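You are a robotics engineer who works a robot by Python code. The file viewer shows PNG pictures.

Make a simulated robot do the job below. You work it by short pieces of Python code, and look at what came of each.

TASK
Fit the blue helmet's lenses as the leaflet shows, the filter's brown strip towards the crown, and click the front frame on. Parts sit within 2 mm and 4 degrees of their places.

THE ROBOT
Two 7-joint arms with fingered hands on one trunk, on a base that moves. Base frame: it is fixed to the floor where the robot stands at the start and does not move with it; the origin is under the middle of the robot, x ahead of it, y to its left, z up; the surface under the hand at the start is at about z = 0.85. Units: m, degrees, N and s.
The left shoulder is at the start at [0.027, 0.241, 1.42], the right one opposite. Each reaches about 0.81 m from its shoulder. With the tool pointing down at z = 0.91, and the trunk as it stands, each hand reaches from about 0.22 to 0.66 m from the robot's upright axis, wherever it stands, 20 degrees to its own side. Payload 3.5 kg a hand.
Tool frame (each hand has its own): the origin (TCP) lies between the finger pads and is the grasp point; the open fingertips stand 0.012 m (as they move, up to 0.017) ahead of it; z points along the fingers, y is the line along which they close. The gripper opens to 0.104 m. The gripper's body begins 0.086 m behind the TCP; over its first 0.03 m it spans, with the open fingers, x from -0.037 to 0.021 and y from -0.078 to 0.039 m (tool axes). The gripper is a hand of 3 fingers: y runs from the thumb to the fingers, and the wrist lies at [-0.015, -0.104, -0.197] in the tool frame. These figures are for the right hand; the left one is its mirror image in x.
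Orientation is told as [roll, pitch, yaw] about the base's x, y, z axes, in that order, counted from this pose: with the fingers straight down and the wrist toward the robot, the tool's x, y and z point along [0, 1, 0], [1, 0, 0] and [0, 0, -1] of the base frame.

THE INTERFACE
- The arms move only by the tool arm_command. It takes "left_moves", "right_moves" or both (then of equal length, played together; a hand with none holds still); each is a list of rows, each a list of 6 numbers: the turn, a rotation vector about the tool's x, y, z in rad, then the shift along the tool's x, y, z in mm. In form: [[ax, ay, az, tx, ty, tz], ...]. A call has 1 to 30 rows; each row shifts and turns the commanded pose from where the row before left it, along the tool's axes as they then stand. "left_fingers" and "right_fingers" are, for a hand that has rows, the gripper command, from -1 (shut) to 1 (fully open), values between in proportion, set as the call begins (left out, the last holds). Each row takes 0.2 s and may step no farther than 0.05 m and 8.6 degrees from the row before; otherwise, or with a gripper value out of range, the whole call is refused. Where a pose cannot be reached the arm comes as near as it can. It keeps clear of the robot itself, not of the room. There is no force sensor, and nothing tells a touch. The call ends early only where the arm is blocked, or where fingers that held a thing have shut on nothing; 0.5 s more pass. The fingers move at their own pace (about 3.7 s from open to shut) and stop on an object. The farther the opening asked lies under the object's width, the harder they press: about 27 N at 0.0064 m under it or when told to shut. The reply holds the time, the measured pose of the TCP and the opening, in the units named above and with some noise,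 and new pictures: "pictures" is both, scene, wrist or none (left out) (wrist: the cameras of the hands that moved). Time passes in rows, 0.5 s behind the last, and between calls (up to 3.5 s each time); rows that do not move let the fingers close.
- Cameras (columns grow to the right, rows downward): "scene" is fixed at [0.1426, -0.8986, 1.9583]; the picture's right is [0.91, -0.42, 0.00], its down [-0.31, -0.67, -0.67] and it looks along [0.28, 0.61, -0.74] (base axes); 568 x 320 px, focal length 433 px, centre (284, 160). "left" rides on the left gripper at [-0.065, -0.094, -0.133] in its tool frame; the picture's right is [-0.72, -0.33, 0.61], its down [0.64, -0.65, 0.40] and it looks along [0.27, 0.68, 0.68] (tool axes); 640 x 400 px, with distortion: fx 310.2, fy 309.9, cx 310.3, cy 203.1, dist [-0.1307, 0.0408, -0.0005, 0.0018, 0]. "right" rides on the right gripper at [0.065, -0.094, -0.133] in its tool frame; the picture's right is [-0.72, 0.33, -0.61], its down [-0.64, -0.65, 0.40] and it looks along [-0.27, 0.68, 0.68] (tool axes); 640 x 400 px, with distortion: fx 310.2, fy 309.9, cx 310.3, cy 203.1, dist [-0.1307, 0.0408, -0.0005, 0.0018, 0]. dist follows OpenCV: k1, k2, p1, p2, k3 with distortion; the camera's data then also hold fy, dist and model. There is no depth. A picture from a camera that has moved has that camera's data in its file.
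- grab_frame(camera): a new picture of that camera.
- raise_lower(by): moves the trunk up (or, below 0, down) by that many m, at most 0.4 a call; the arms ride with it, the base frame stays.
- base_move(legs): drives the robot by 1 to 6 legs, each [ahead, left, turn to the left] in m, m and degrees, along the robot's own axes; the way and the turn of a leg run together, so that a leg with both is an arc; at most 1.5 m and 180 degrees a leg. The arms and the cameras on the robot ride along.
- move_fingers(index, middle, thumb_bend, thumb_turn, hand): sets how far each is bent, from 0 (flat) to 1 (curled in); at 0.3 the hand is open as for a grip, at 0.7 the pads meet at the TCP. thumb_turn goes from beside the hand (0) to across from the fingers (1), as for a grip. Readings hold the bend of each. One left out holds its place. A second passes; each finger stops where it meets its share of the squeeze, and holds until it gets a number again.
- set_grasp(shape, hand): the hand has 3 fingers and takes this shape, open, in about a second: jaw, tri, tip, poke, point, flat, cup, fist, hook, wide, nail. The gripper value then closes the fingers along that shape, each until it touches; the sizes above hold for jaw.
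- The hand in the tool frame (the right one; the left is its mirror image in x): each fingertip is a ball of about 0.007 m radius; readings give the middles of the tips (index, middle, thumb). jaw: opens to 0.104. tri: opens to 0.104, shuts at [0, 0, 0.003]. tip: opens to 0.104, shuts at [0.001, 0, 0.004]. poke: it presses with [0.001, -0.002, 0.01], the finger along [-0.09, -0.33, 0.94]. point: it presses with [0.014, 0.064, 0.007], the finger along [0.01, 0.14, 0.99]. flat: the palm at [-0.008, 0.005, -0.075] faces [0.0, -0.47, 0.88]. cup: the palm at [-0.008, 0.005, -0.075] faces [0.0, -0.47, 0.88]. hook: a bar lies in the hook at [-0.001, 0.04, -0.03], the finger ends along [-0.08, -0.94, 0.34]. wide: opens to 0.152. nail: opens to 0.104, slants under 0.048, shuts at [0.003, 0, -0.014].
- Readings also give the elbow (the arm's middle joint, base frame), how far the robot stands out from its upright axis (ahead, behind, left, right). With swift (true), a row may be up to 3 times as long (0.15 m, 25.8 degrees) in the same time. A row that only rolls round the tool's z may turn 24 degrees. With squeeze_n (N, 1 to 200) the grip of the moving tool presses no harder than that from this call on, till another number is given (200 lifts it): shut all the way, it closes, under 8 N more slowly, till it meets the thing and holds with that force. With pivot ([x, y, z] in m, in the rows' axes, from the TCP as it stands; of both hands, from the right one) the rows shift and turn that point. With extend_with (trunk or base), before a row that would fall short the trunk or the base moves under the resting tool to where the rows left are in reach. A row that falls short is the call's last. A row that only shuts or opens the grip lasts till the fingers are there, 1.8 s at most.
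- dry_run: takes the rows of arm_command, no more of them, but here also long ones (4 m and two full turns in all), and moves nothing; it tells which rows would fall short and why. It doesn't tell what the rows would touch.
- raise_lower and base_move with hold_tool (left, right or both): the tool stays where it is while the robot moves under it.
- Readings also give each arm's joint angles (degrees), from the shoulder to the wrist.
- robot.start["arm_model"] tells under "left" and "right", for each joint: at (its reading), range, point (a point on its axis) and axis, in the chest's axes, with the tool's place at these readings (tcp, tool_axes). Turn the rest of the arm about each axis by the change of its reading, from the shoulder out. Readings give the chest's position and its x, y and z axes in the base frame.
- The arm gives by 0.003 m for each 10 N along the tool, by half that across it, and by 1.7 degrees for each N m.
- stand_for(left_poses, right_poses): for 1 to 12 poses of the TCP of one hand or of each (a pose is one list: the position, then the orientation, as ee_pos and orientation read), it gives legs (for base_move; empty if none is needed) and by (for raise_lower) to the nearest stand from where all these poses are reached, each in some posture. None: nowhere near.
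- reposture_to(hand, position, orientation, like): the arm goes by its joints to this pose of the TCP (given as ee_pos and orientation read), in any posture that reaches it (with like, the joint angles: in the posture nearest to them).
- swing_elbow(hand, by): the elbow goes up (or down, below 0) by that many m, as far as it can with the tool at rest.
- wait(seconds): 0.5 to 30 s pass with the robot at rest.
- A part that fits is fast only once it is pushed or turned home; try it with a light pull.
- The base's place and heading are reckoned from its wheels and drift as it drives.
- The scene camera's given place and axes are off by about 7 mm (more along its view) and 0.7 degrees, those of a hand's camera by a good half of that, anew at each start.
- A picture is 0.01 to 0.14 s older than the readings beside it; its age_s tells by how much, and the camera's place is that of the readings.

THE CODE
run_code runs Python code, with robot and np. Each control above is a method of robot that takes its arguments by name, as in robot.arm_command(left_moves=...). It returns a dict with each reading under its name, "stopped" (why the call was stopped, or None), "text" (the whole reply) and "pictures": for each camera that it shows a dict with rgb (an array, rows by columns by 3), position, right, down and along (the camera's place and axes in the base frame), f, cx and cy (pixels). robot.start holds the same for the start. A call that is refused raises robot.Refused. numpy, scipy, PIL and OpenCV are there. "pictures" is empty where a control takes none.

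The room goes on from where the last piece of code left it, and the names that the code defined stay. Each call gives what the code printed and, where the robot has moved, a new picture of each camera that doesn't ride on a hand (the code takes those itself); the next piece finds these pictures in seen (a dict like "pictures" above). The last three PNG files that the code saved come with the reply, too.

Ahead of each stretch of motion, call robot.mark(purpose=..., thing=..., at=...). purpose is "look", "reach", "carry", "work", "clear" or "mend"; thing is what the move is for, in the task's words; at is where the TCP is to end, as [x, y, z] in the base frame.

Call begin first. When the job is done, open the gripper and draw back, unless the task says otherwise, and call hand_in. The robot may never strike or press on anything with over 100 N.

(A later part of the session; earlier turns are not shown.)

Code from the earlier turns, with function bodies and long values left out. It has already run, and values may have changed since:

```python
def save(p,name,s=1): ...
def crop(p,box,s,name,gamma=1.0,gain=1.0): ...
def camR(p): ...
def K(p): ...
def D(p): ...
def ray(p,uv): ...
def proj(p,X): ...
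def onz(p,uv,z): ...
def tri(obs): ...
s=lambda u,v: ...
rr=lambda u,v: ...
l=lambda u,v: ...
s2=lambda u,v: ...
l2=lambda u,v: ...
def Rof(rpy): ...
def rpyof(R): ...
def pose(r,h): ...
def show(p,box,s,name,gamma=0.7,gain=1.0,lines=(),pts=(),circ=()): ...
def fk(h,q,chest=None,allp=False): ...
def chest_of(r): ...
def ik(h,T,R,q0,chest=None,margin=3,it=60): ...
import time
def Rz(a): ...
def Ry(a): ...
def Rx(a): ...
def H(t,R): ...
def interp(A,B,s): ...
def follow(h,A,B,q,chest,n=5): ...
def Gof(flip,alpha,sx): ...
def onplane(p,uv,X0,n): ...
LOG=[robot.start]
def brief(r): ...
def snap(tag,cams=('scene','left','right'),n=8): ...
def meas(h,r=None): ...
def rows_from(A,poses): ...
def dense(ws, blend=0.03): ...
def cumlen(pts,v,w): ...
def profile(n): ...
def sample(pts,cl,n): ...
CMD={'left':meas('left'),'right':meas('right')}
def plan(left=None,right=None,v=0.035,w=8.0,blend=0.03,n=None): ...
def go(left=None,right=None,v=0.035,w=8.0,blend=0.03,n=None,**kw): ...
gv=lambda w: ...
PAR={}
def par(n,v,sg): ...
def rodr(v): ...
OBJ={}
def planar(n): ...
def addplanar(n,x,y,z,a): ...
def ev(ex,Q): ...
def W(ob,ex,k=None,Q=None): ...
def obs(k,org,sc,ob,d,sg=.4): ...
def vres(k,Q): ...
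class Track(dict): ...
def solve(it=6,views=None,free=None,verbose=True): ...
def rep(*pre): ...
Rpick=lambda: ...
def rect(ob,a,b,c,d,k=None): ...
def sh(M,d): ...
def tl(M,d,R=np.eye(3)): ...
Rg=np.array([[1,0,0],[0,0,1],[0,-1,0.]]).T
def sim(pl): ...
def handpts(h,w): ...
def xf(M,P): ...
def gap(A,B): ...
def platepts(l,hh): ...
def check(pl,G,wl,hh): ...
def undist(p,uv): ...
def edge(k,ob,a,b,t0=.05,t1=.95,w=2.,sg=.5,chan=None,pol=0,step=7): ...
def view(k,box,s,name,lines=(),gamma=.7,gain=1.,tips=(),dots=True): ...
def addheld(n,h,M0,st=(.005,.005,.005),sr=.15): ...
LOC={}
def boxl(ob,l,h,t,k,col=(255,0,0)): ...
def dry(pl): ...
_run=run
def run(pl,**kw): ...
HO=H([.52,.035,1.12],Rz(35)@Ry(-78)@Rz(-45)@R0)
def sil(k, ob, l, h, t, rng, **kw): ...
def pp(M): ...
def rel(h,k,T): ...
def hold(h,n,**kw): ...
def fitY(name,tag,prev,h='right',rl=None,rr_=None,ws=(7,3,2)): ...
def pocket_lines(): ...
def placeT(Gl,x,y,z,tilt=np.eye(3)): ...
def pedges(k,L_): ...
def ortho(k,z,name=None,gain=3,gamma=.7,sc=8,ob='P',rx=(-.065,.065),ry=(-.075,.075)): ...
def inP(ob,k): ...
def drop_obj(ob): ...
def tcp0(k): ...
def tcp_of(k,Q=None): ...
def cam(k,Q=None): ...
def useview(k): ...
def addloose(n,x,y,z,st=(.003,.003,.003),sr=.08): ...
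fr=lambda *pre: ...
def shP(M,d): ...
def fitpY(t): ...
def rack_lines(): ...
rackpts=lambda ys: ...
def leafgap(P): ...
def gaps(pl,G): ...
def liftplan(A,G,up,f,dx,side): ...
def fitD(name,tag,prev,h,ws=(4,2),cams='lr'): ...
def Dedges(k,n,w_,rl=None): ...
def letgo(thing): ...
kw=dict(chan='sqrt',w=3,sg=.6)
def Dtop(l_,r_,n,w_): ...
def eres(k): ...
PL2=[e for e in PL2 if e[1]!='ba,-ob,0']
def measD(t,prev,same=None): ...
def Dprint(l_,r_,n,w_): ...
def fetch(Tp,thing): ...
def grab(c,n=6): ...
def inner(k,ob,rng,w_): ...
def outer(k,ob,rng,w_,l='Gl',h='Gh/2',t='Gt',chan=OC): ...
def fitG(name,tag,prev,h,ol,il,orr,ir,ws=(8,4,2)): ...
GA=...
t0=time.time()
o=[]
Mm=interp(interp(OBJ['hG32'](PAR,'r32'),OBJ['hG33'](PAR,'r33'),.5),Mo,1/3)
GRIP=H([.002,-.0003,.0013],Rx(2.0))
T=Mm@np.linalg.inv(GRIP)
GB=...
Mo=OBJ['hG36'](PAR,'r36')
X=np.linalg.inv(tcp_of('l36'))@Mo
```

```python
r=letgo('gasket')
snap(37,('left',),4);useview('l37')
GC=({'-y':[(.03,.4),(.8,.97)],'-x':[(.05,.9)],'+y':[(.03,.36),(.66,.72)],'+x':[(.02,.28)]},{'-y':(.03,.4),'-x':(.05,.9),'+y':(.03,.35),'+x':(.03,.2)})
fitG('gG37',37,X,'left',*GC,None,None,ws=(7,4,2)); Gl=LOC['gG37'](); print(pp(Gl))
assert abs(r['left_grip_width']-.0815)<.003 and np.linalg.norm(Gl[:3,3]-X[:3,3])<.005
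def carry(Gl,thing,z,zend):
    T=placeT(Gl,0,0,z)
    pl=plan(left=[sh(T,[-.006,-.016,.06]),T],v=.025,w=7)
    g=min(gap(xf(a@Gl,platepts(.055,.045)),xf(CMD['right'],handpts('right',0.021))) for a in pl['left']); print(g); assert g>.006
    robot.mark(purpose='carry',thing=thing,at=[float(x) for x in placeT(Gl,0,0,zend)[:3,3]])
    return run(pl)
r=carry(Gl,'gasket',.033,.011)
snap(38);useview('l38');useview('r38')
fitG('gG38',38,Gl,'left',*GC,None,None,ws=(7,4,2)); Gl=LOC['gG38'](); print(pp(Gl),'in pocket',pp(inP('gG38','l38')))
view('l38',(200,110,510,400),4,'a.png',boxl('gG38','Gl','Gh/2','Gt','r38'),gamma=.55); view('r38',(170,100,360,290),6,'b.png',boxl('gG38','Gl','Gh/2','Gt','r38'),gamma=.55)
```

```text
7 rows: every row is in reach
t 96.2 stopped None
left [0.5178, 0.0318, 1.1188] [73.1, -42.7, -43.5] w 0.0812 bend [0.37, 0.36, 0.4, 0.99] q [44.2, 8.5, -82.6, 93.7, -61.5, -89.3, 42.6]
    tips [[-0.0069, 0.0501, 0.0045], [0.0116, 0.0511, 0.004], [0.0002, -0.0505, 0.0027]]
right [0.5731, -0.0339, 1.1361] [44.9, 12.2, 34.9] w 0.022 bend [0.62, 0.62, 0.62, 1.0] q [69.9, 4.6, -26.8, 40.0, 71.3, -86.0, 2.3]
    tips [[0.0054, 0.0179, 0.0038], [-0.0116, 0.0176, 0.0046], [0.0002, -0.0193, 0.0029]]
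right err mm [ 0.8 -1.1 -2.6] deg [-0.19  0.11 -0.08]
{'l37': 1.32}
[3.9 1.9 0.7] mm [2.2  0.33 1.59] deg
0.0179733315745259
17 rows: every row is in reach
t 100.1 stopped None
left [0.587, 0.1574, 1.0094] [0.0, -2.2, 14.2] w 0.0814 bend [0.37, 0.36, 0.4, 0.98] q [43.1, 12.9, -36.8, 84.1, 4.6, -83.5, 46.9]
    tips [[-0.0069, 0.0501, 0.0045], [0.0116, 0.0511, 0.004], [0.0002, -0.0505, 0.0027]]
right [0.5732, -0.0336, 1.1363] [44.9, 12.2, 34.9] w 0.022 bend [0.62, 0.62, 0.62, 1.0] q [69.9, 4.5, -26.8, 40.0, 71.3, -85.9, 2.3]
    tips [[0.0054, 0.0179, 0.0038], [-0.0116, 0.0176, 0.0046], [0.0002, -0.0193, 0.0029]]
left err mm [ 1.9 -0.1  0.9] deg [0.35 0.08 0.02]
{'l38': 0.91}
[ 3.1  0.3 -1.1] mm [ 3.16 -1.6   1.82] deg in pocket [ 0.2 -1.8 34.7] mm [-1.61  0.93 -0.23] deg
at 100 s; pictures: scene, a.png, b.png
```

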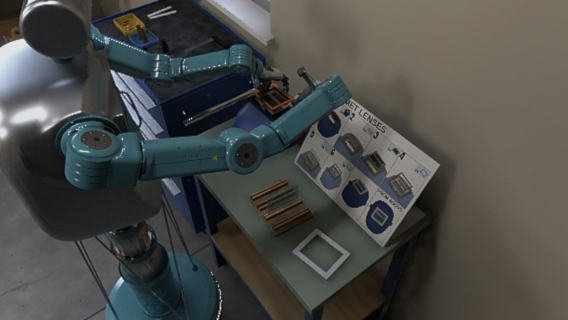

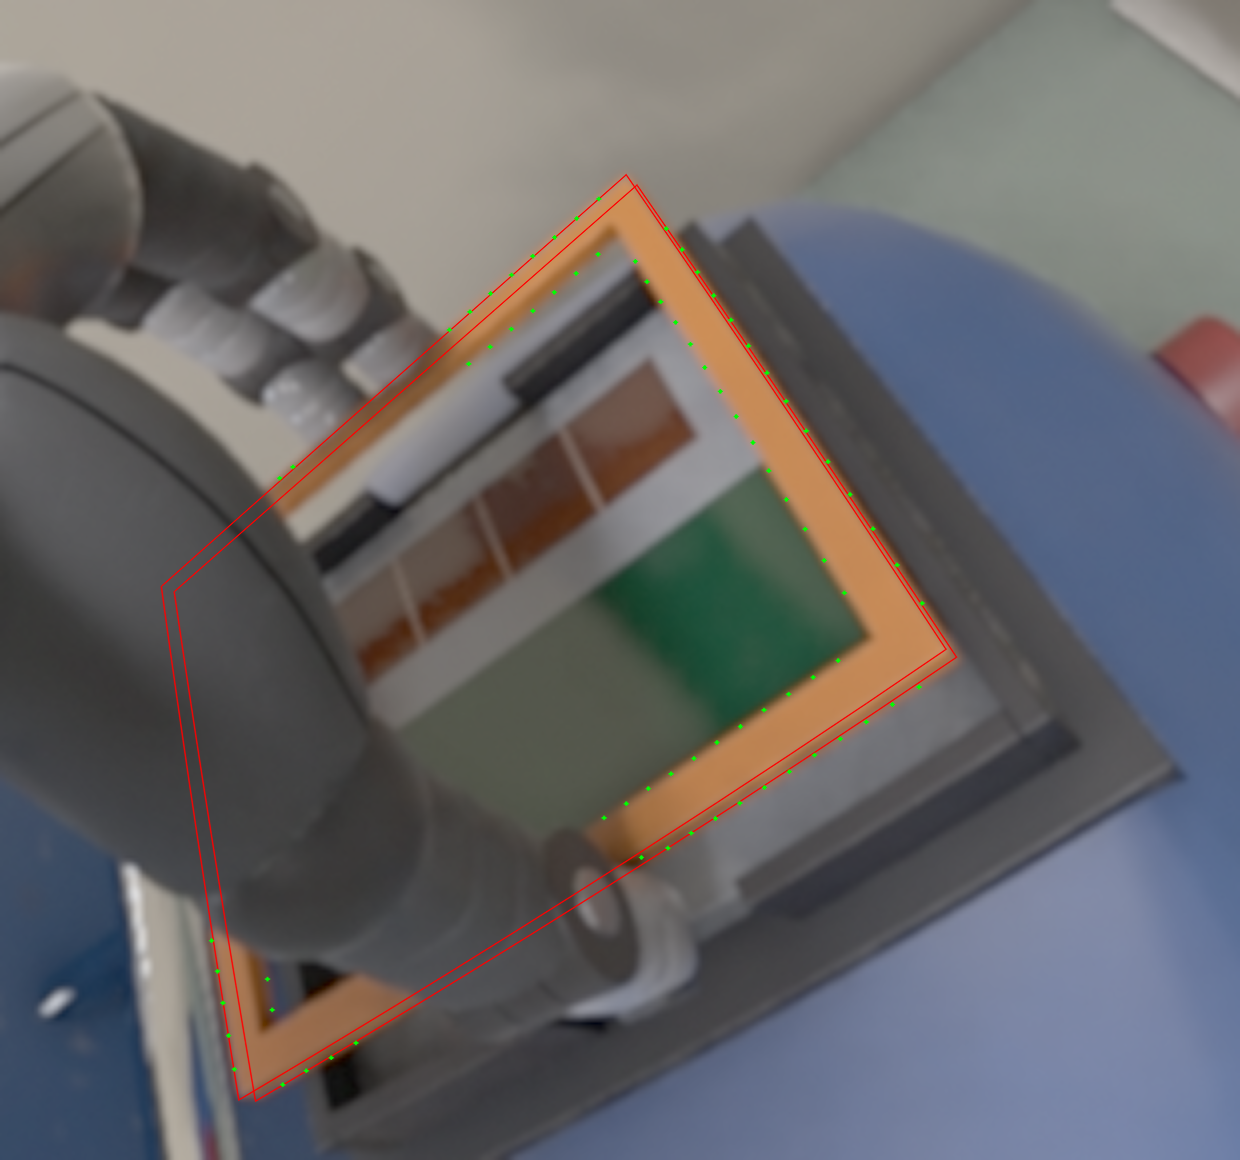

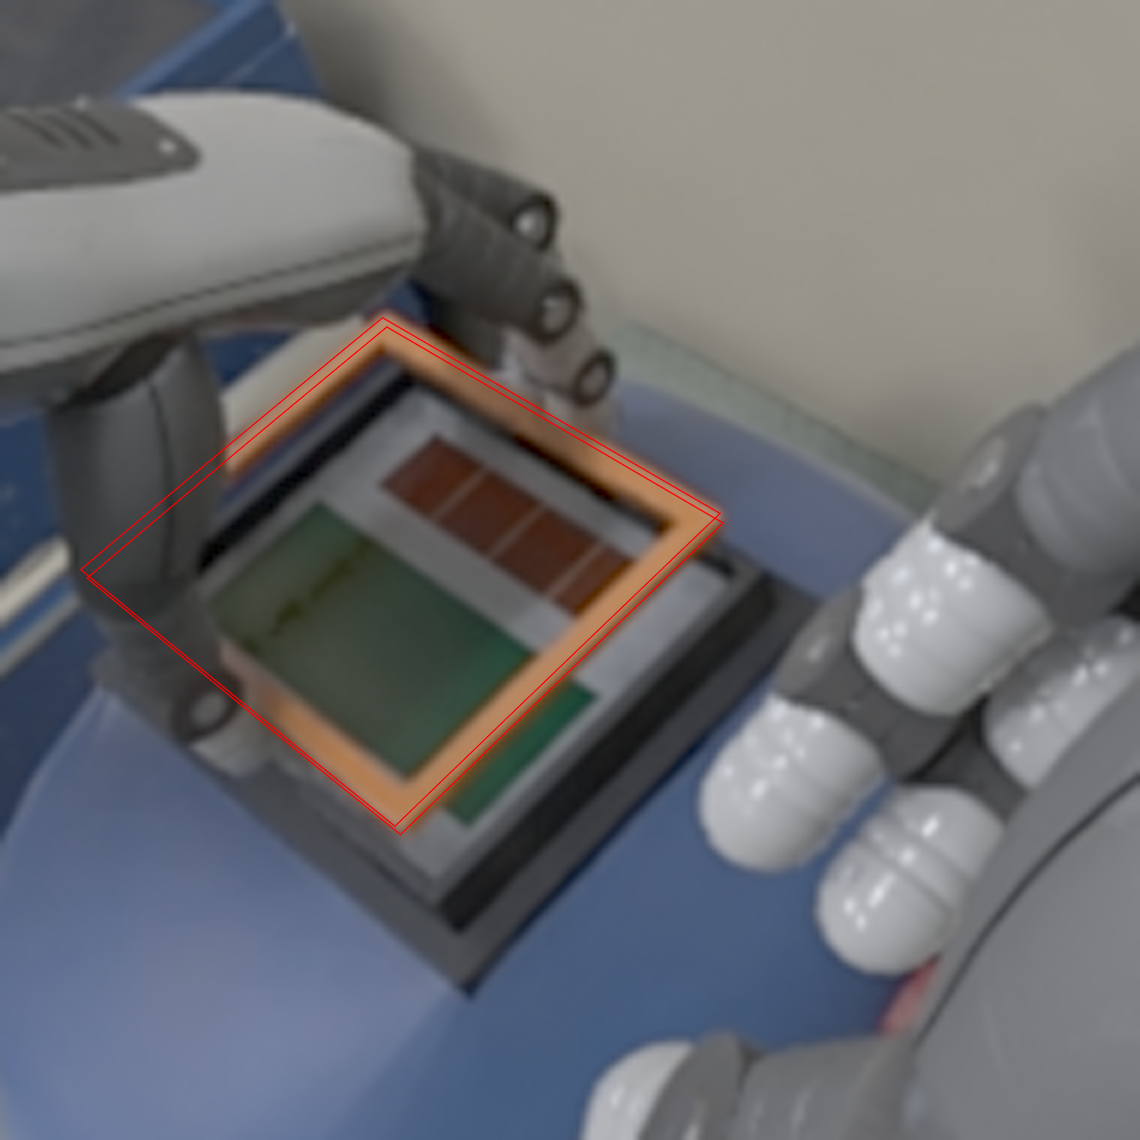

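```python
PL3=[e for e in PL2 if e[1]!='-ba,bb,0']+[('-ba,-bb,0','-ba,bb,0',.04,.4),('-ba,-bb,0 ','-ba,bb,0',.62,.8),('-oa+wt,-ob+wt,wh','-oa+wt,-nw,wh',.1,.9)]
PL3=[e for e in PL3 if e[0]!='-oa+wt,ob-wt,wh']
PR3=[('oa,-ob,wh','-oa,-ob,wh',.05,.95),('oa,-ob,0','-oa,-ob,0',.05,.95),('-ba,-bb,0','-ba,bb,0',.05,.45)]
GR=({'-y':[(.03,.35)],'-x':[(.03,.97)],'+y':[(.03,.25),(.72,.97)],'+x':[(.55,.97)]},{'-y':(.03,.35),'-x':(.03,.97),'+y':(.03,.97),'+x':(.55,.97)})
def measG(t,prev,new=True,extra=(),pl_=None):
    if new: snap(t,('left','right'))
    l_,r_=f'l{t}',f'r{t}';useview(l_);useview(r_); n=f'gG{t}'; drop_obj(n)
    addheld(n,'left',prev,st=(.004,.004,.004),sr=.08)
    for w_ in (4,2.5,1.5):
        kw['w']=min(w_,3); pedges(l_,pl_ or PL3); pedges(r_,PR3); outer(l_,n,GC[0],w_); inner(l_,n,GC[1],w_); outer(r_,n,GR[0],w_); inner(r_,n,GR[1],w_)
        for k in (l_,r_):
            for a,b,t0,t1 in [('-gx,g1,-Dt','gx,g1,-Dt',.3,.7),('-sx,s0,-Dt','sx,s0,-Dt',.25,.7)]: edge(k,'pD29',a,b,t0,t1,w=2)
        edge(r_,'pD29','sx,s0,-Dt','sx,s1,-Dt',.1,.9,w=1.5); edge(l_,'pD29','-sx,s0,-Dt','-sx,s1,-Dt',.1,.9,w=2)
        solve(4,views=[l_,r_],free=fr('v_',n+'_',*extra),verbose=w_==1.5)
    print(pp(LOC[n]()),'in pocket',pp(inP(n,l_))); rep('v_'+l_,'v_'+r_,'Gw','Gt')
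    view(l_,(200,110,510,400),4,'a.png',gamma=.55); view(r_,(170,120,340,290),6,'b.png',gamma=.55)
    return n
n=measG(38,Gl,False,('Gw','Gt'))
Gl=LOC[n]()
r=go(left=[rel('left','l38',placeT(Gl,.0003,.0003,.0185))],v=.006,w=2)
n=measG(39,Gl,pl_=PL3[:-1])
```

```text
{'l38': 0.73, 'r38': 0.58}
[ 3.   0.5 -0.9] mm [ 2.6  -0.99  1.75] deg in pocket [ 0.1 -1.1 33.4] mm [-1.02  0.4  -0.21] deg
Gw=6.1±0.1  Gt=1.5±0.1  v_l380=-0.4±0.1  v_l381=0.6±0.1  v_l382=-1.1±0.2  v_l383=-0.5±1.1  v_l384=0.2±1.1  v_l385=-1.0±0.9  v_r380=-0.9±0.3  v_r381=-0.2±0.4  v_r382=-0.1±0.4  v_r383=-0.5±1.1  v_r384=0.6±1.1  v_r385=0.6±1.1
4 rows: every row is in reach
t 101.1 stopped None
left [0.5854, 0.1573, 0.9922] [0.5, -2.6, 14.3] w 0.0814 bend [0.37, 0.36, 0.4, 0.98] q [42.0, 12.9, -37.3, 82.9, 3.4, -81.4, 47.5]
    tips [[-0.0069, 0.0501, 0.0045], [0.0116, 0.0511, 0.004], [0.0002, -0.0505, 0.0027]]
right [0.5732, -0.0337, 1.1362] [44.9, 12.2, 34.9] w 0.022 bend [0.62, 0.62, 0.62, 1.0] q [69.9, 4.6, -26.8, 40.0, 71.3, -85.9, 2.3]
    tips [[0.0054, 0.0179, 0.0038], [-0.0116, 0.0176, 0.0046], [0.0002, -0.0193, 0.0029]]
left err mm [ 0.4 -1.6 -1.3] deg [-0.15 -0.02 -0.07]
{'l39': 0.93, 'r39': 0.62}
[ 3.   0.1 -1.1] mm [ 2.75 -1.08  1.85] deg in pocket [-0.5 -0.3 18.6] mm [-0.57  0.17 -0.26] deg
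Gw=6.1±0.1  Gt=1.5±0.1  v_l390=0.0±0.1  v_l391=1.1±0.1  v_l392=0.0±0.2  v_l393=0.3±1.1  v_l394=-0.4±1.1  v_l395=-0.7±0.9  v_r390=-1.0±0.3  v_r391=-0.2±0.4  v_r392=-0.4±0.5  v_r393=-0.7±1.1  v_r394=0.6±1.1  v_r395=0.5±1.1
at 101 s; pictures: scene, a.png, b.png
```

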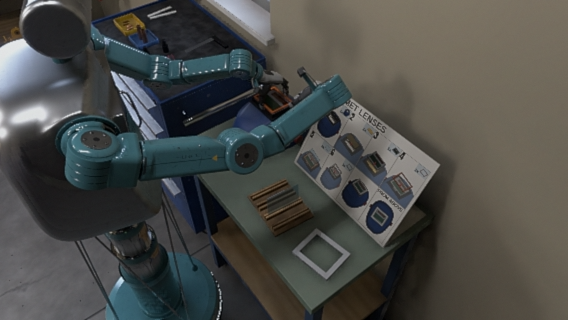

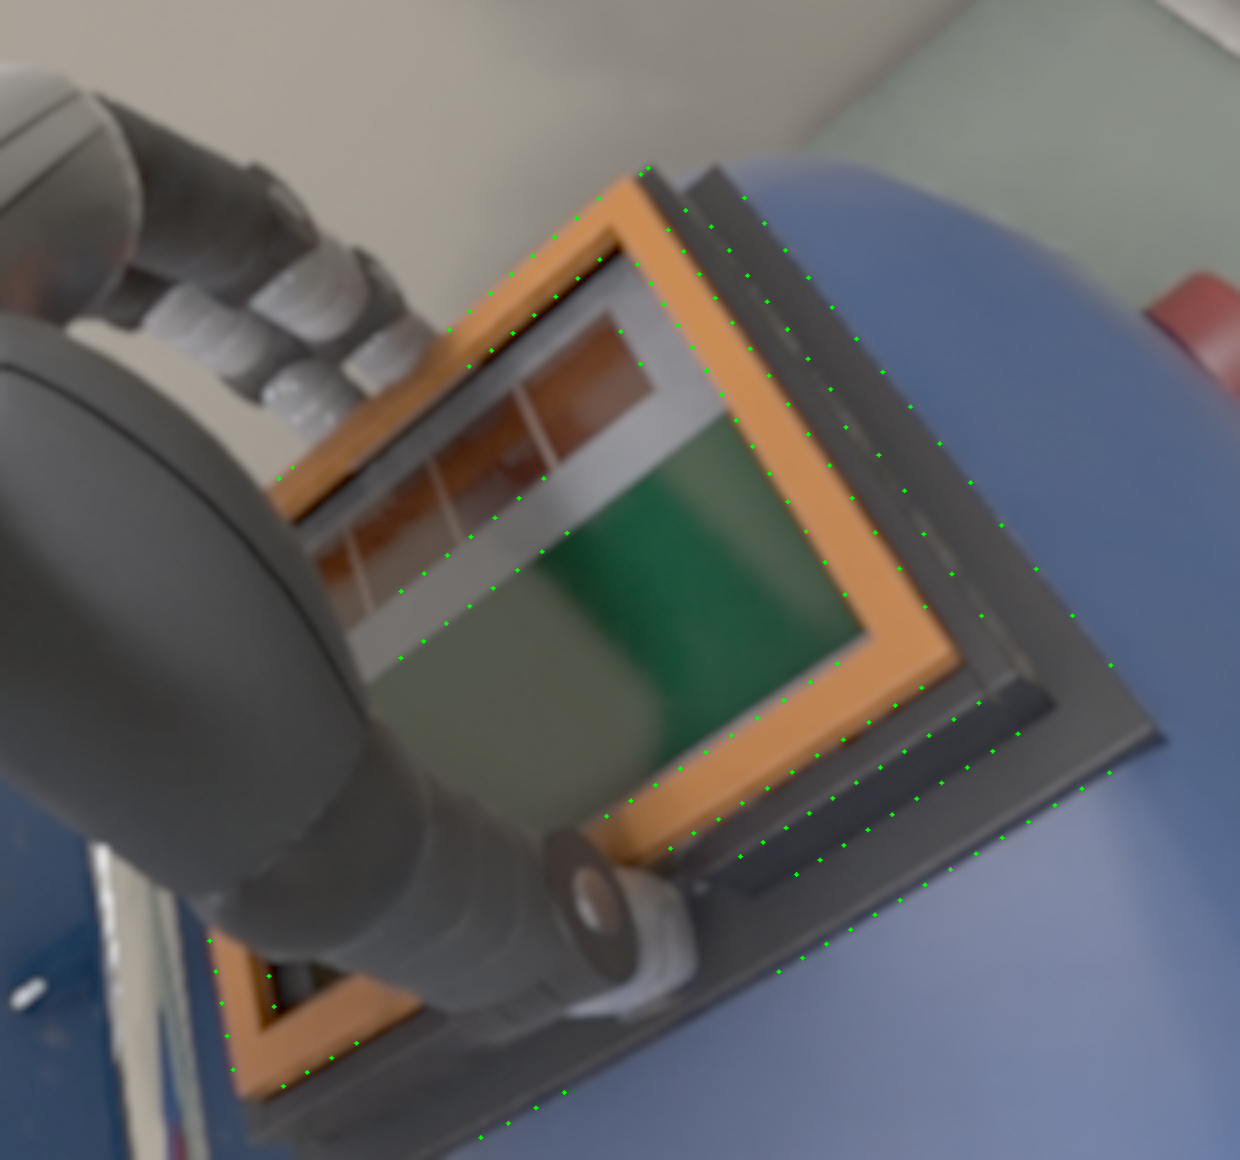

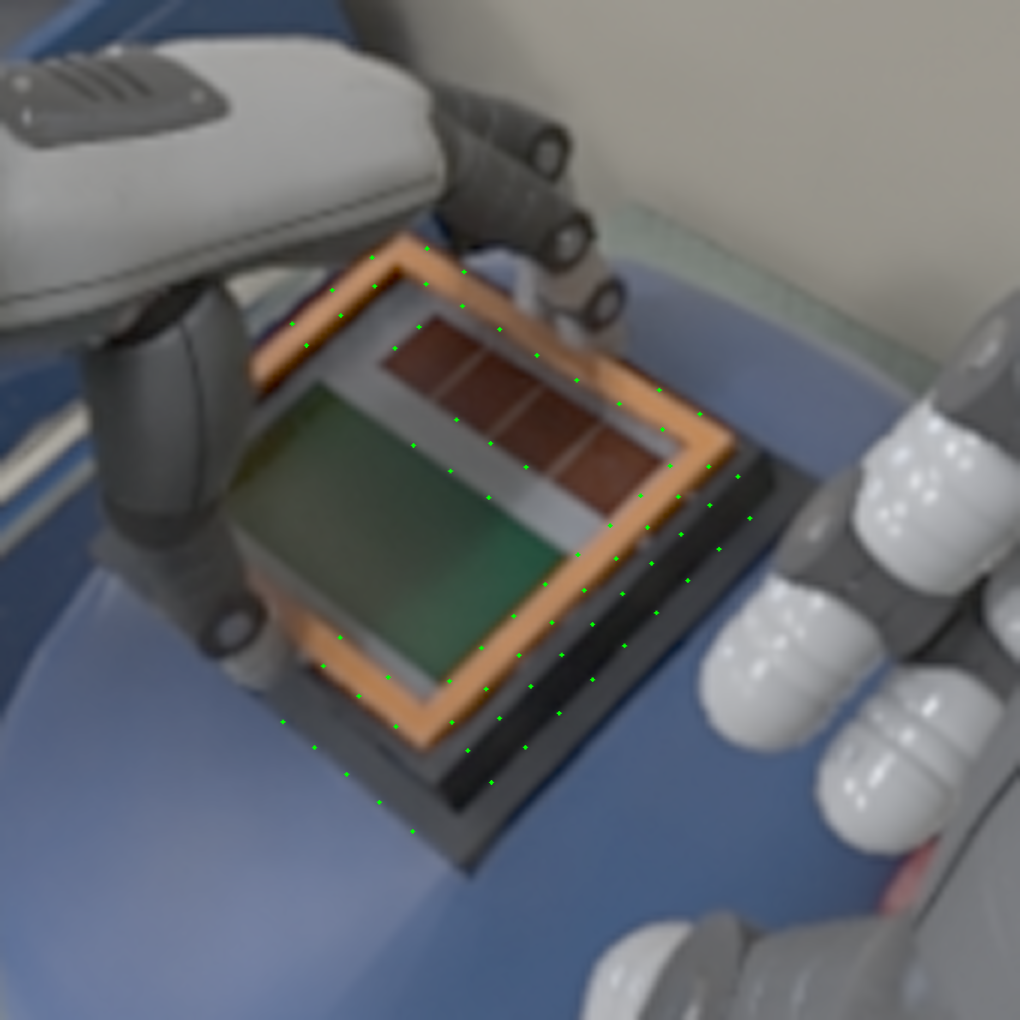

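```python
Gl=LOC[n]()
r=_run({'left':[rel('left','l39',placeT(Gl,0,y,z,Rx(-.5))) for y,z in ((.0001,.018),(.0002,.017),(.0003,.0158),(.0005,.0146),(.0005,.0136))]})
n=measG(40,Gl,pl_=PL3[:-1])
```

```text
t 102.4 stopped None
left [0.5872, 0.1598, 0.9873] [0.9, -2.9, 14.5] w 0.0839 bend [0.38, 0.36, 0.38, 0.98] q [41.7, 12.7, -37.6, 82.1, 2.5, -80.7, 48.0]
    tips [[-0.0069, 0.0501, 0.0045], [0.0116, 0.0511, 0.004], [-0.0014, -0.0498, 0.0025]]
right [0.5731, -0.0339, 1.1363] [44.9, 12.2, 34.9] w 0.022 bend [0.62, 0.62, 0.62, 1.0] q [69.9, 4.6, -26.8, 40.0, 71.3, -85.9, 2.3]
    tips [[0.0054, 0.0179, 0.0038], [-0.0116, 0.0176, 0.0046], [0.0002, -0.0193, 0.0029]]
left err mm [ 1.9  0.1 -1.2] deg [ 0.21 -0.06 -0.1 ]
{'l40': 1.65, 'r40': 1.05}
[ 2.8  0.9 -0.6] mm [ 2.68 -1.15  1.61] deg in pocket [ 1.5  0.6 12.1] mm [-0.28 -0.13  0.43] deg
Gw=6.1±0.1  Gt=1.5±0.1  v_l400=0.0±0.1  v_l401=-0.0±0.1  v_l402=-1.2±0.2  v_l403=-1.1±1.1  v_l404=-0.2±1.1  v_l405=1.3±0.9  v_r400=-0.7±0.3  v_r401=-0.2±0.4  v_r402=-0.6±0.5  v_r403=-0.9±1.1  v_r404=0.6±1.1  v_r405=0.4±1.1
at 102 s; pictures: scene, a.png, b.png
```

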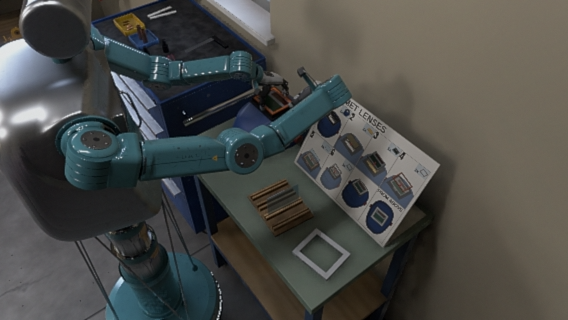

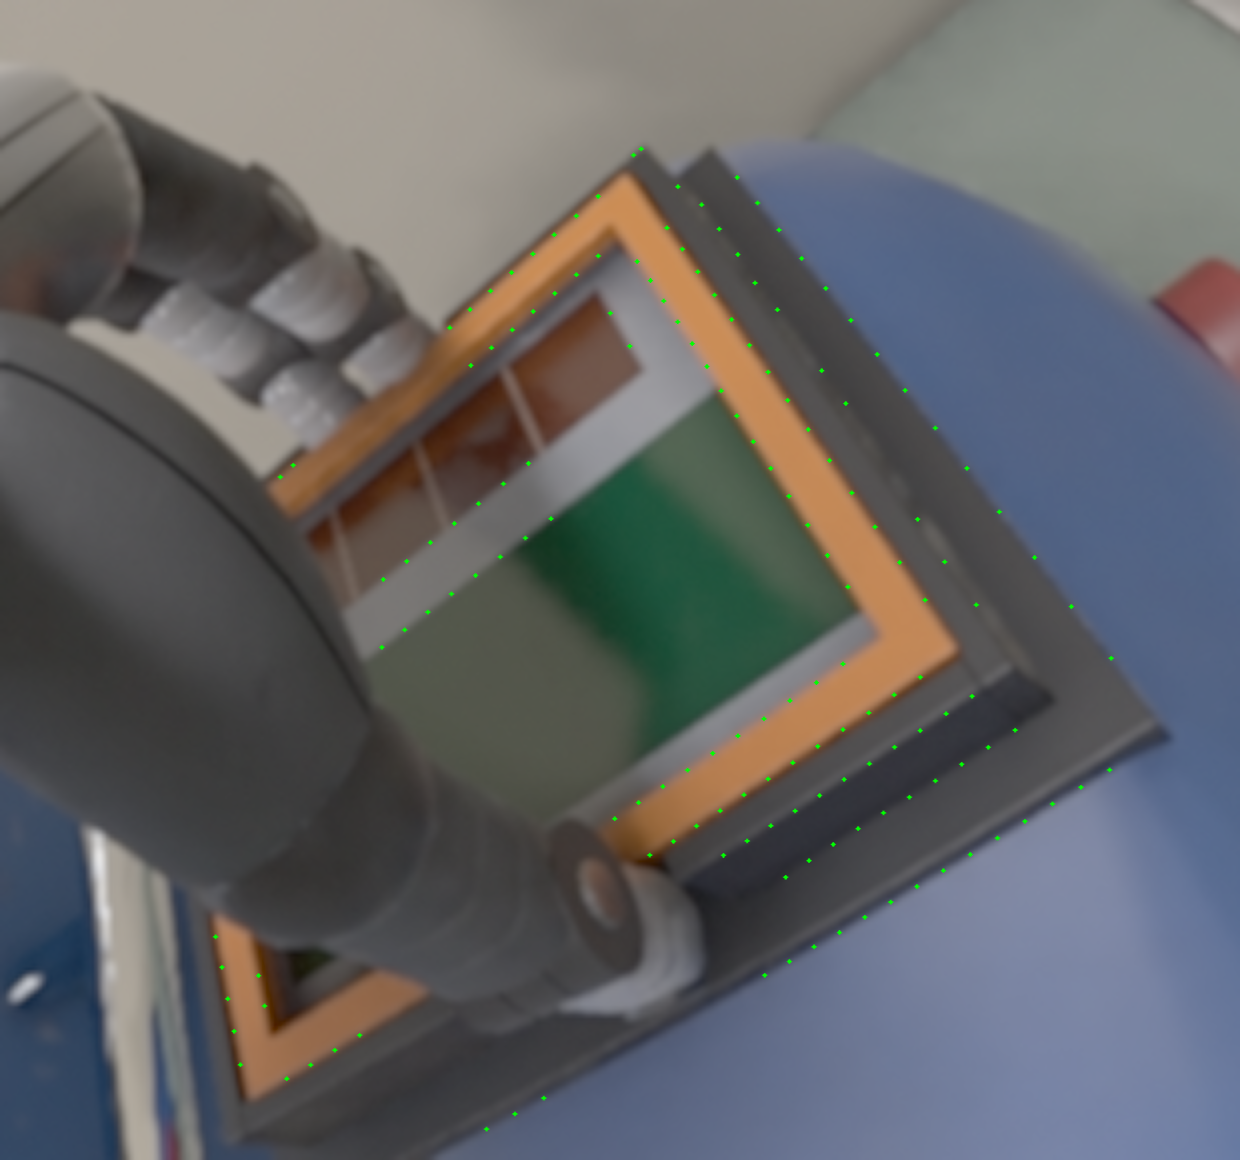

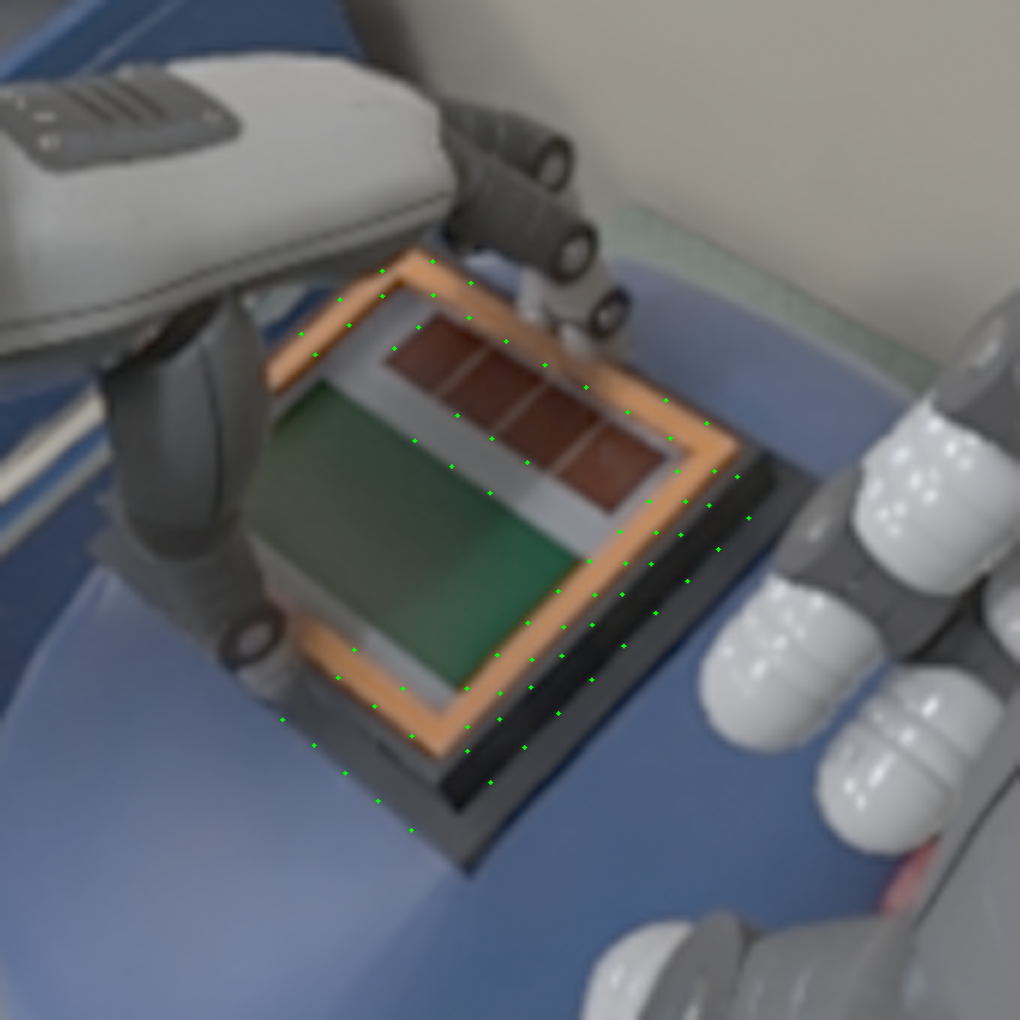

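```python
A=sh(CMD['left'],[0,0,.0006])
r=_run({'left':[A]*3},left_fingers=gv(.098))
snap(41,('left','right'));useview('l41');useview('r41')
addloose('pG41',0,0,.0095)
def ties(l_,r_):
    for k in (l_,r_):
        for a,b,t0,t1 in [('-gx,g1,-Dt','gx,g1,-Dt',.15,.65),('-sx,s0,-Dt','sx,s0,-Dt',.1,.7)]: edge(k,'pD29',a,b,t0,t1,w=2)
    edge(r_,'pD29','sx,s0,-Dt','sx,s1,-Dt',.1,.9,w=1.5); edge(l_,'pD29','-sx,s0,-Dt','-sx,s1,-Dt',.1,.9,w=2)
for w_ in (4,2.5,1.5):
    kw['w']=min(w_,3); pedges('l41',PL3[:-1]); pedges('r41',PR3); inner('l41','pG41',GC[1],w_); inner('r41','pG41',GR[1],w_); ties('l41','r41'); solve(4,views=['l41','r41'],free=fr('v_','pG41'))
print(pp(inP('pG41','l41')))
view('l41',(200,110,510,400),4,'a.png',gamma=.55); view('r41',(170,120,340,290),6,'b.png',gamma=.55)
```

```text
t 104.0 stopped None
left [0.5872, 0.1599, 0.9873] [0.9, -2.9, 14.6] w 0.0958 bend [0.32, 0.32, 0.33, 0.97] q [41.7, 12.7, -37.6, 82.1, 2.4, -80.8, 48.1]
    tips [[-0.0063, 0.0564, 0.0027], [0.011, 0.056, 0.0048], [0.0, -0.057, 0.0024]]
right [0.5732, -0.0337, 1.1363] [44.9, 12.2, 34.9] w 0.022 bend [0.62, 0.62, 0.62, 1.0] q [69.9, 4.6, -26.8, 40.0, 71.3, -85.9, 2.3]
    tips [[0.0054, 0.0179, 0.0038], [-0.0116, 0.0176, 0.0046], [0.0002, -0.0193, 0.0029]]
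left err mm [ 1.9  0.2 -1.8] deg [ 0.21 -0.06 -0.  ]
{'l41': 1.17, 'r41': 1.56}
{'l41': 1.18, 'r41': 1.53}
{'l41': 0.58, 'r41': 0.43}
[-0.1  0.1 10.6] mm [0.25 0.68 0.46] deg
at 104 s; pictures: scene, a.png, b.png
```

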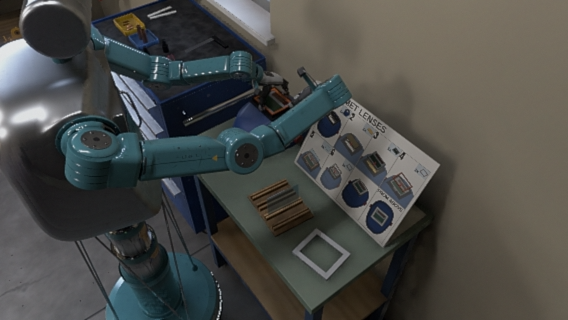

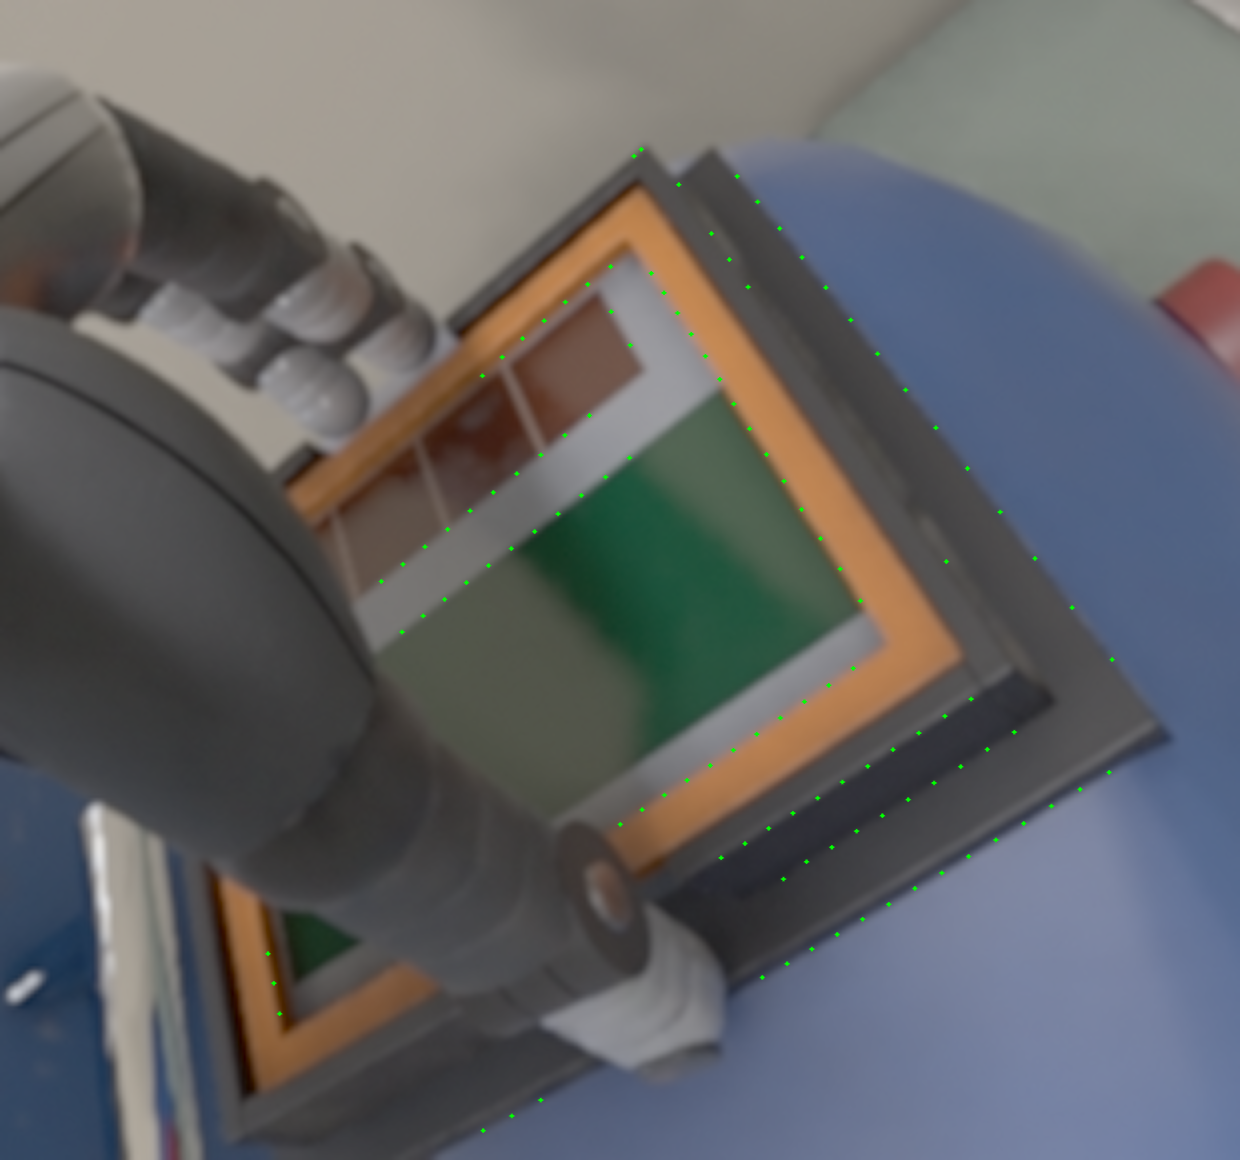

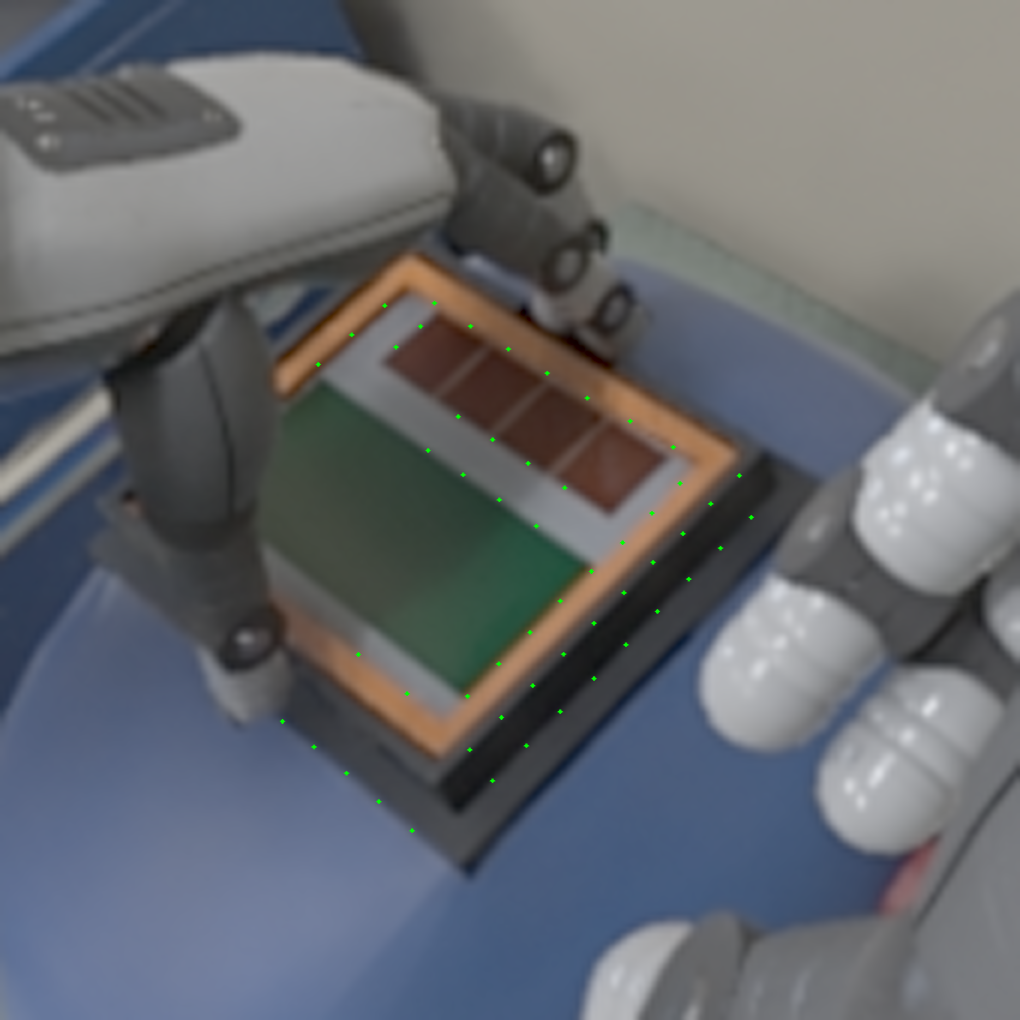

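```python
Tp=H(W('K','Cx+0.040,Cy,Ch-0.0035'),Rpick())
r=fetch(Tp,'clear outer lens')
time.sleep(3)
snap(42,n=5);useview('l42');useview('r42')
view('r42',(0,80,420,400),3,'a.png',[rack_lines()[0],rack_lines()[-1]],tips=['right']); view('l42',(360,220,530,400),6,'b.png',gamma=.55)
```

```text
[0.089, 0.091, 0.1, 0.116, 0.125, 0.13, 0.134, 0.136, 0.139, 0.143, 0.148, 0.156, 0.162, 0.164]
14 rows: every row is in reach
t 107.3 stopped None
left [0.5221, 0.0977, 1.103] [27.4, -31.0, -3.9] w 0.0961 bend [0.32, 0.3, 0.34, 0.97] q [44.0, 13.2, -63.5, 108.1, -29.0, -99.2, 46.2]
    tips [[-0.0059, 0.0574, 0.0012], [0.011, 0.0588, 0.0036], [-0.0004, -0.0596, 0.0014]]
right [0.5028, -0.1812, 0.9676] [-0.1, 0.3, 96.8] w 0.022 bend [0.62, 0.62, 0.62, 1.0] q [48.0, 22.2, -32.3, 62.7, 73.6, -89.9, -79.2]
    tips [[0.0054, 0.0179, 0.0038], [-0.0116, 0.0176, 0.0046], [0.0002, -0.0193, 0.0029]]
left err mm [ 1.1 -0.2 -0.8] deg [-0.05  0.13 -0.01]
right err mm [ 0.4 -1.5 -1.6] deg [-0.29 -0.13  0.11]
at 111 s; pictures: scene, a.png, b.png
```

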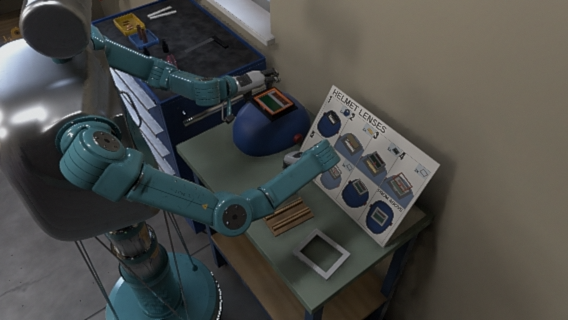

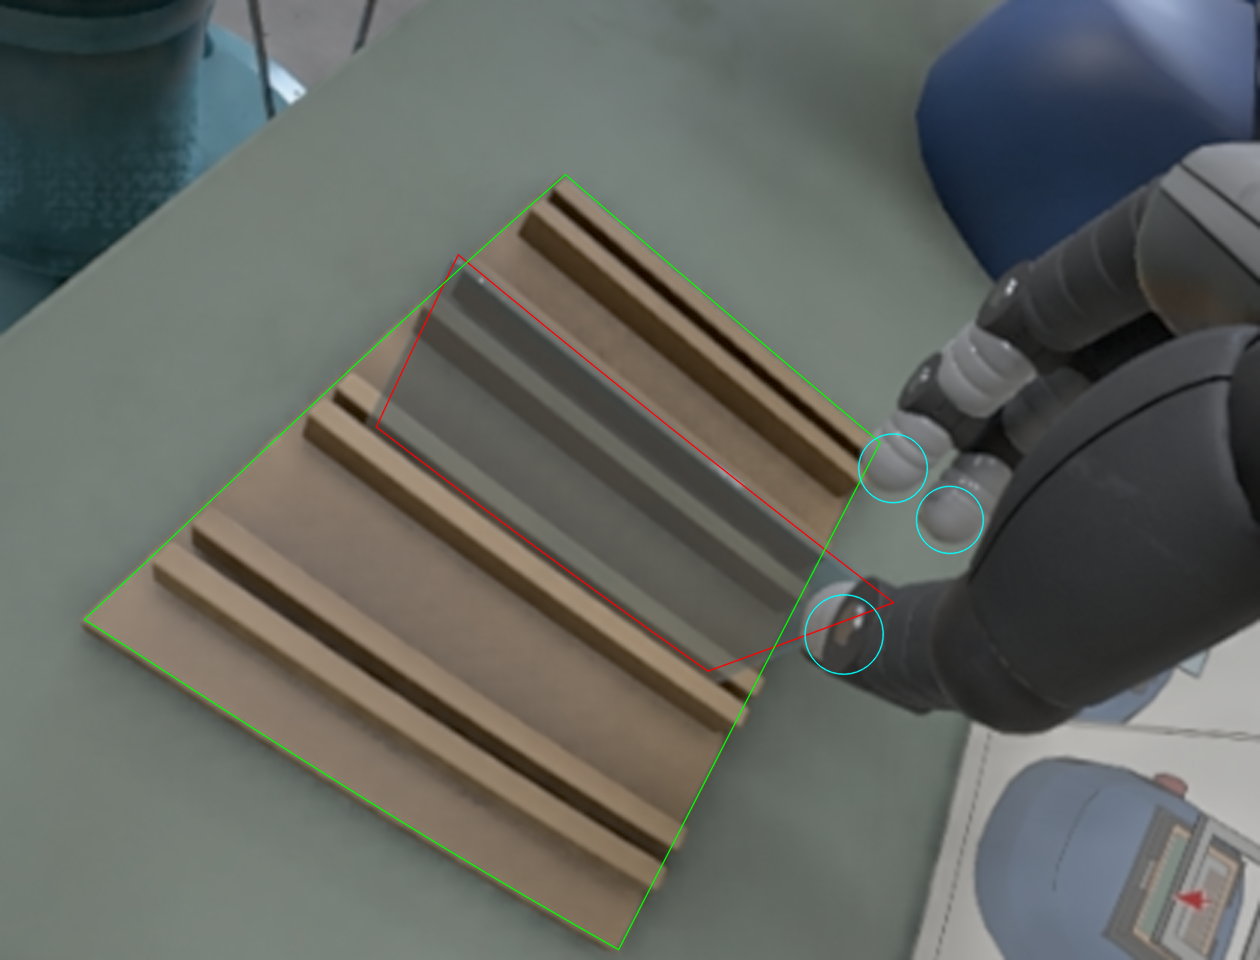

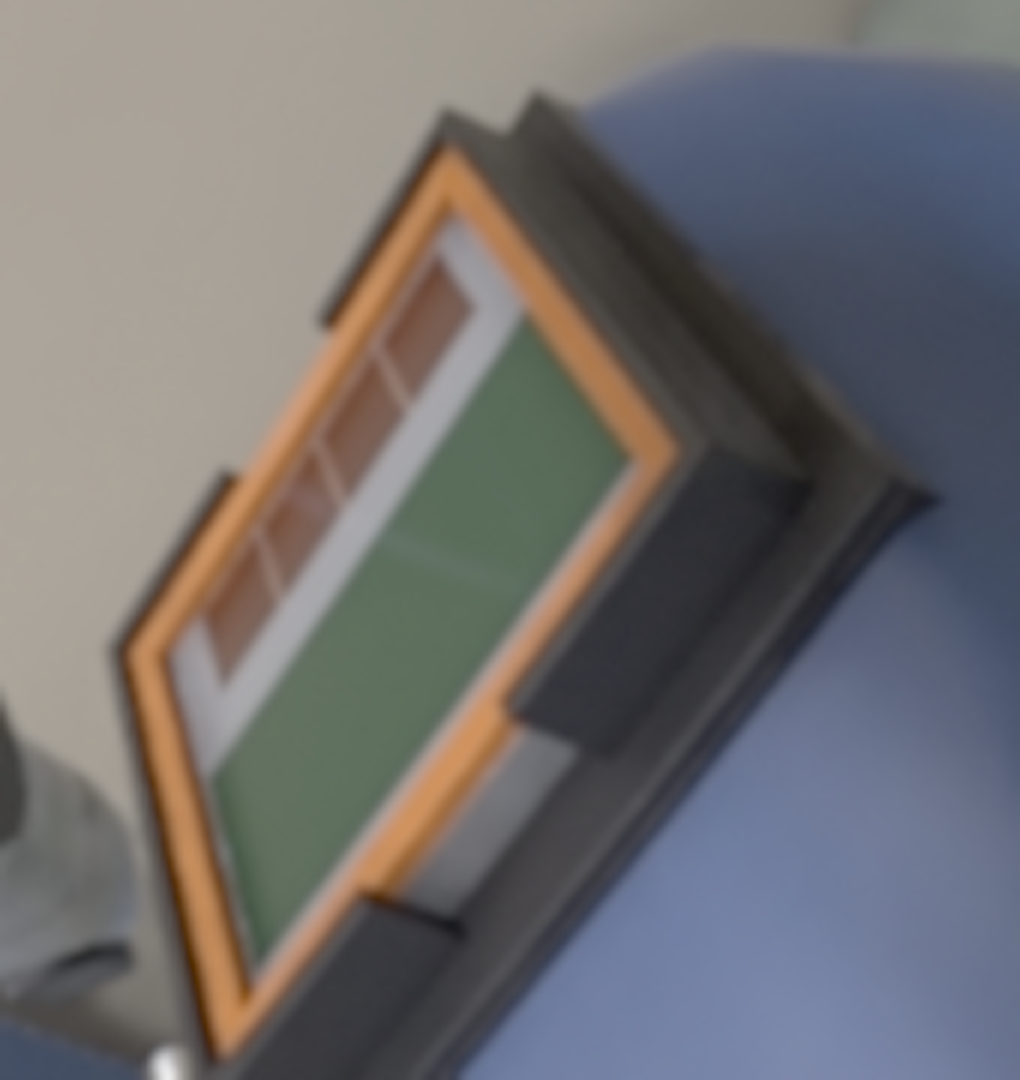

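```python
r=go(right=[rel('right','r42',Tp)],v=.009)
r=hold('right',1,right_fingers=-1,squeeze_n=10)
tk=(np.linalg.inv(OBJ['K'](PAR,None))@meas('right'))[:3,3]; print(tk)
GCl=H([-tk[0],tk[2]-.045,0],Rg)
for prm in ((.5,.05,.035),(.4,.065,.035),(.4,.065,.05)):
    pl=liftplan(CMD['right'],GCl,.115,*prm); g=gaps(pl,GCl); print(prm,g)
    if g[1]>.018: break
assert g[1]>.018
robot.mark(purpose='carry',thing='clear outer lens',at=[float(x) for x in (HO@GCl)[:3,3]])
r=run(pl)
time.sleep(4)
snap(43,n=6);useview('l43');useview('r43')
PAR['Ct']=.001
addheld('hC43','right',np.linalg.inv(GCl),st=(.015,.015,.015),sr=.3)
view('l43',(250,150,500,400),4,'a.png',boxl('hC43','Cl','Ch/2','Ct','r43')[:1]); view('r43',(100,110,360,330),4,'b.png',boxl('hC43','Cl','Ch/2','Ct','r43')[:1])
```

```text
4 rows: every row is in reach
t 114.6 stopped None
left [0.5224, 0.0979, 1.1028] [27.5, -30.9, -4.0] w 0.0961 bend [0.32, 0.3, 0.34, 0.97] q [44.0, 13.2, -63.4, 108.1, -29.0, -99.2, 46.2]
    tips [[-0.0059, 0.0574, 0.0012], [0.011, 0.0588, 0.0036], [-0.0004, -0.0596, 0.0014]]
right [0.5024, -0.1799, 0.9461] [0.3, -0.4, 96.8] w 0.022 bend [0.62, 0.62, 0.62, 1.0] q [47.3, 20.9, -32.6, 58.6, 73.3, -87.7, -82.5]
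    tips [[0.0054, 0.0179, 0.0038], [-0.0116, 0.0176, 0.0046], [0.0002, -0.0193, 0.0029]]
right err mm [ 0.8 -2.2 -0.8] deg [0.03 0.25 0.2 ]
t 116.5 stopped None
left [0.5224, 0.0978, 1.1028] [27.5, -30.9, -4.0] w 0.0961 bend [0.32, 0.3, 0.34, 0.97] q [44.0, 13.2, -63.4, 108.1, -29.0, -99.2, 46.2]
    tips [[-0.0059, 0.0574, 0.0012], [0.011, 0.0588, 0.0036], [-0.0004, -0.0596, 0.0014]]
right [0.5023, -0.1803, 0.9459] [0.2, -0.2, 97.0] w 0.0 bend [0.71, 0.7, 0.7, 1.0] q [47.3, 20.9, -32.6, 58.8, 73.2, -87.7, -82.4]
    tips [[0.0057, 0.0064, 0.0036], [-0.0104, 0.0069, 0.0043], [-0.0001, -0.0059, 0.0037]]
right err mm [ 0.7 -2.6 -1. ] deg [-0.15  0.12  0.4 ]
[ 0.0401 -0.0174  0.0871]
(0.5, 0.05, 0.035) [0.0163 0.019  0.086 ]
21 rows: every row is in reach
t 121.2 stopped None
left [0.4956, 0.0155, 1.1254] [72.9, -43.6, -43.1] w 0.0961 bend [0.32, 0.3, 0.34, 0.97] q [43.3, 6.0, -84.3, 95.4, -63.3, -93.3, 40.2]
    tips [[-0.0059, 0.0574, 0.0012], [0.011, 0.0588, 0.0036], [-0.0004, -0.0596, 0.0014]]
right [0.5544, -0.0126, 1.1191] [45.1, 11.9, 35.1] w 0.0 bend [0.7, 0.71, 0.7, 1.0] q [64.3, 4.9, -28.3, 49.2, 70.9, -84.4, 6.8]
    tips [[0.0055, 0.0056, 0.0047], [-0.011, 0.0046, 0.0037], [0.0007, -0.0058, 0.0034]]
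right err mm [ 0.8 -0.2 -2.3] deg [ 0.14 -0.03  0.08]
left err mm [ 2.  -1.  -1.5] deg [-0.08  0.3  -0.1 ]
moving frames dropped right 8
at 126 s; pictures: scene, a.png, b.png
```

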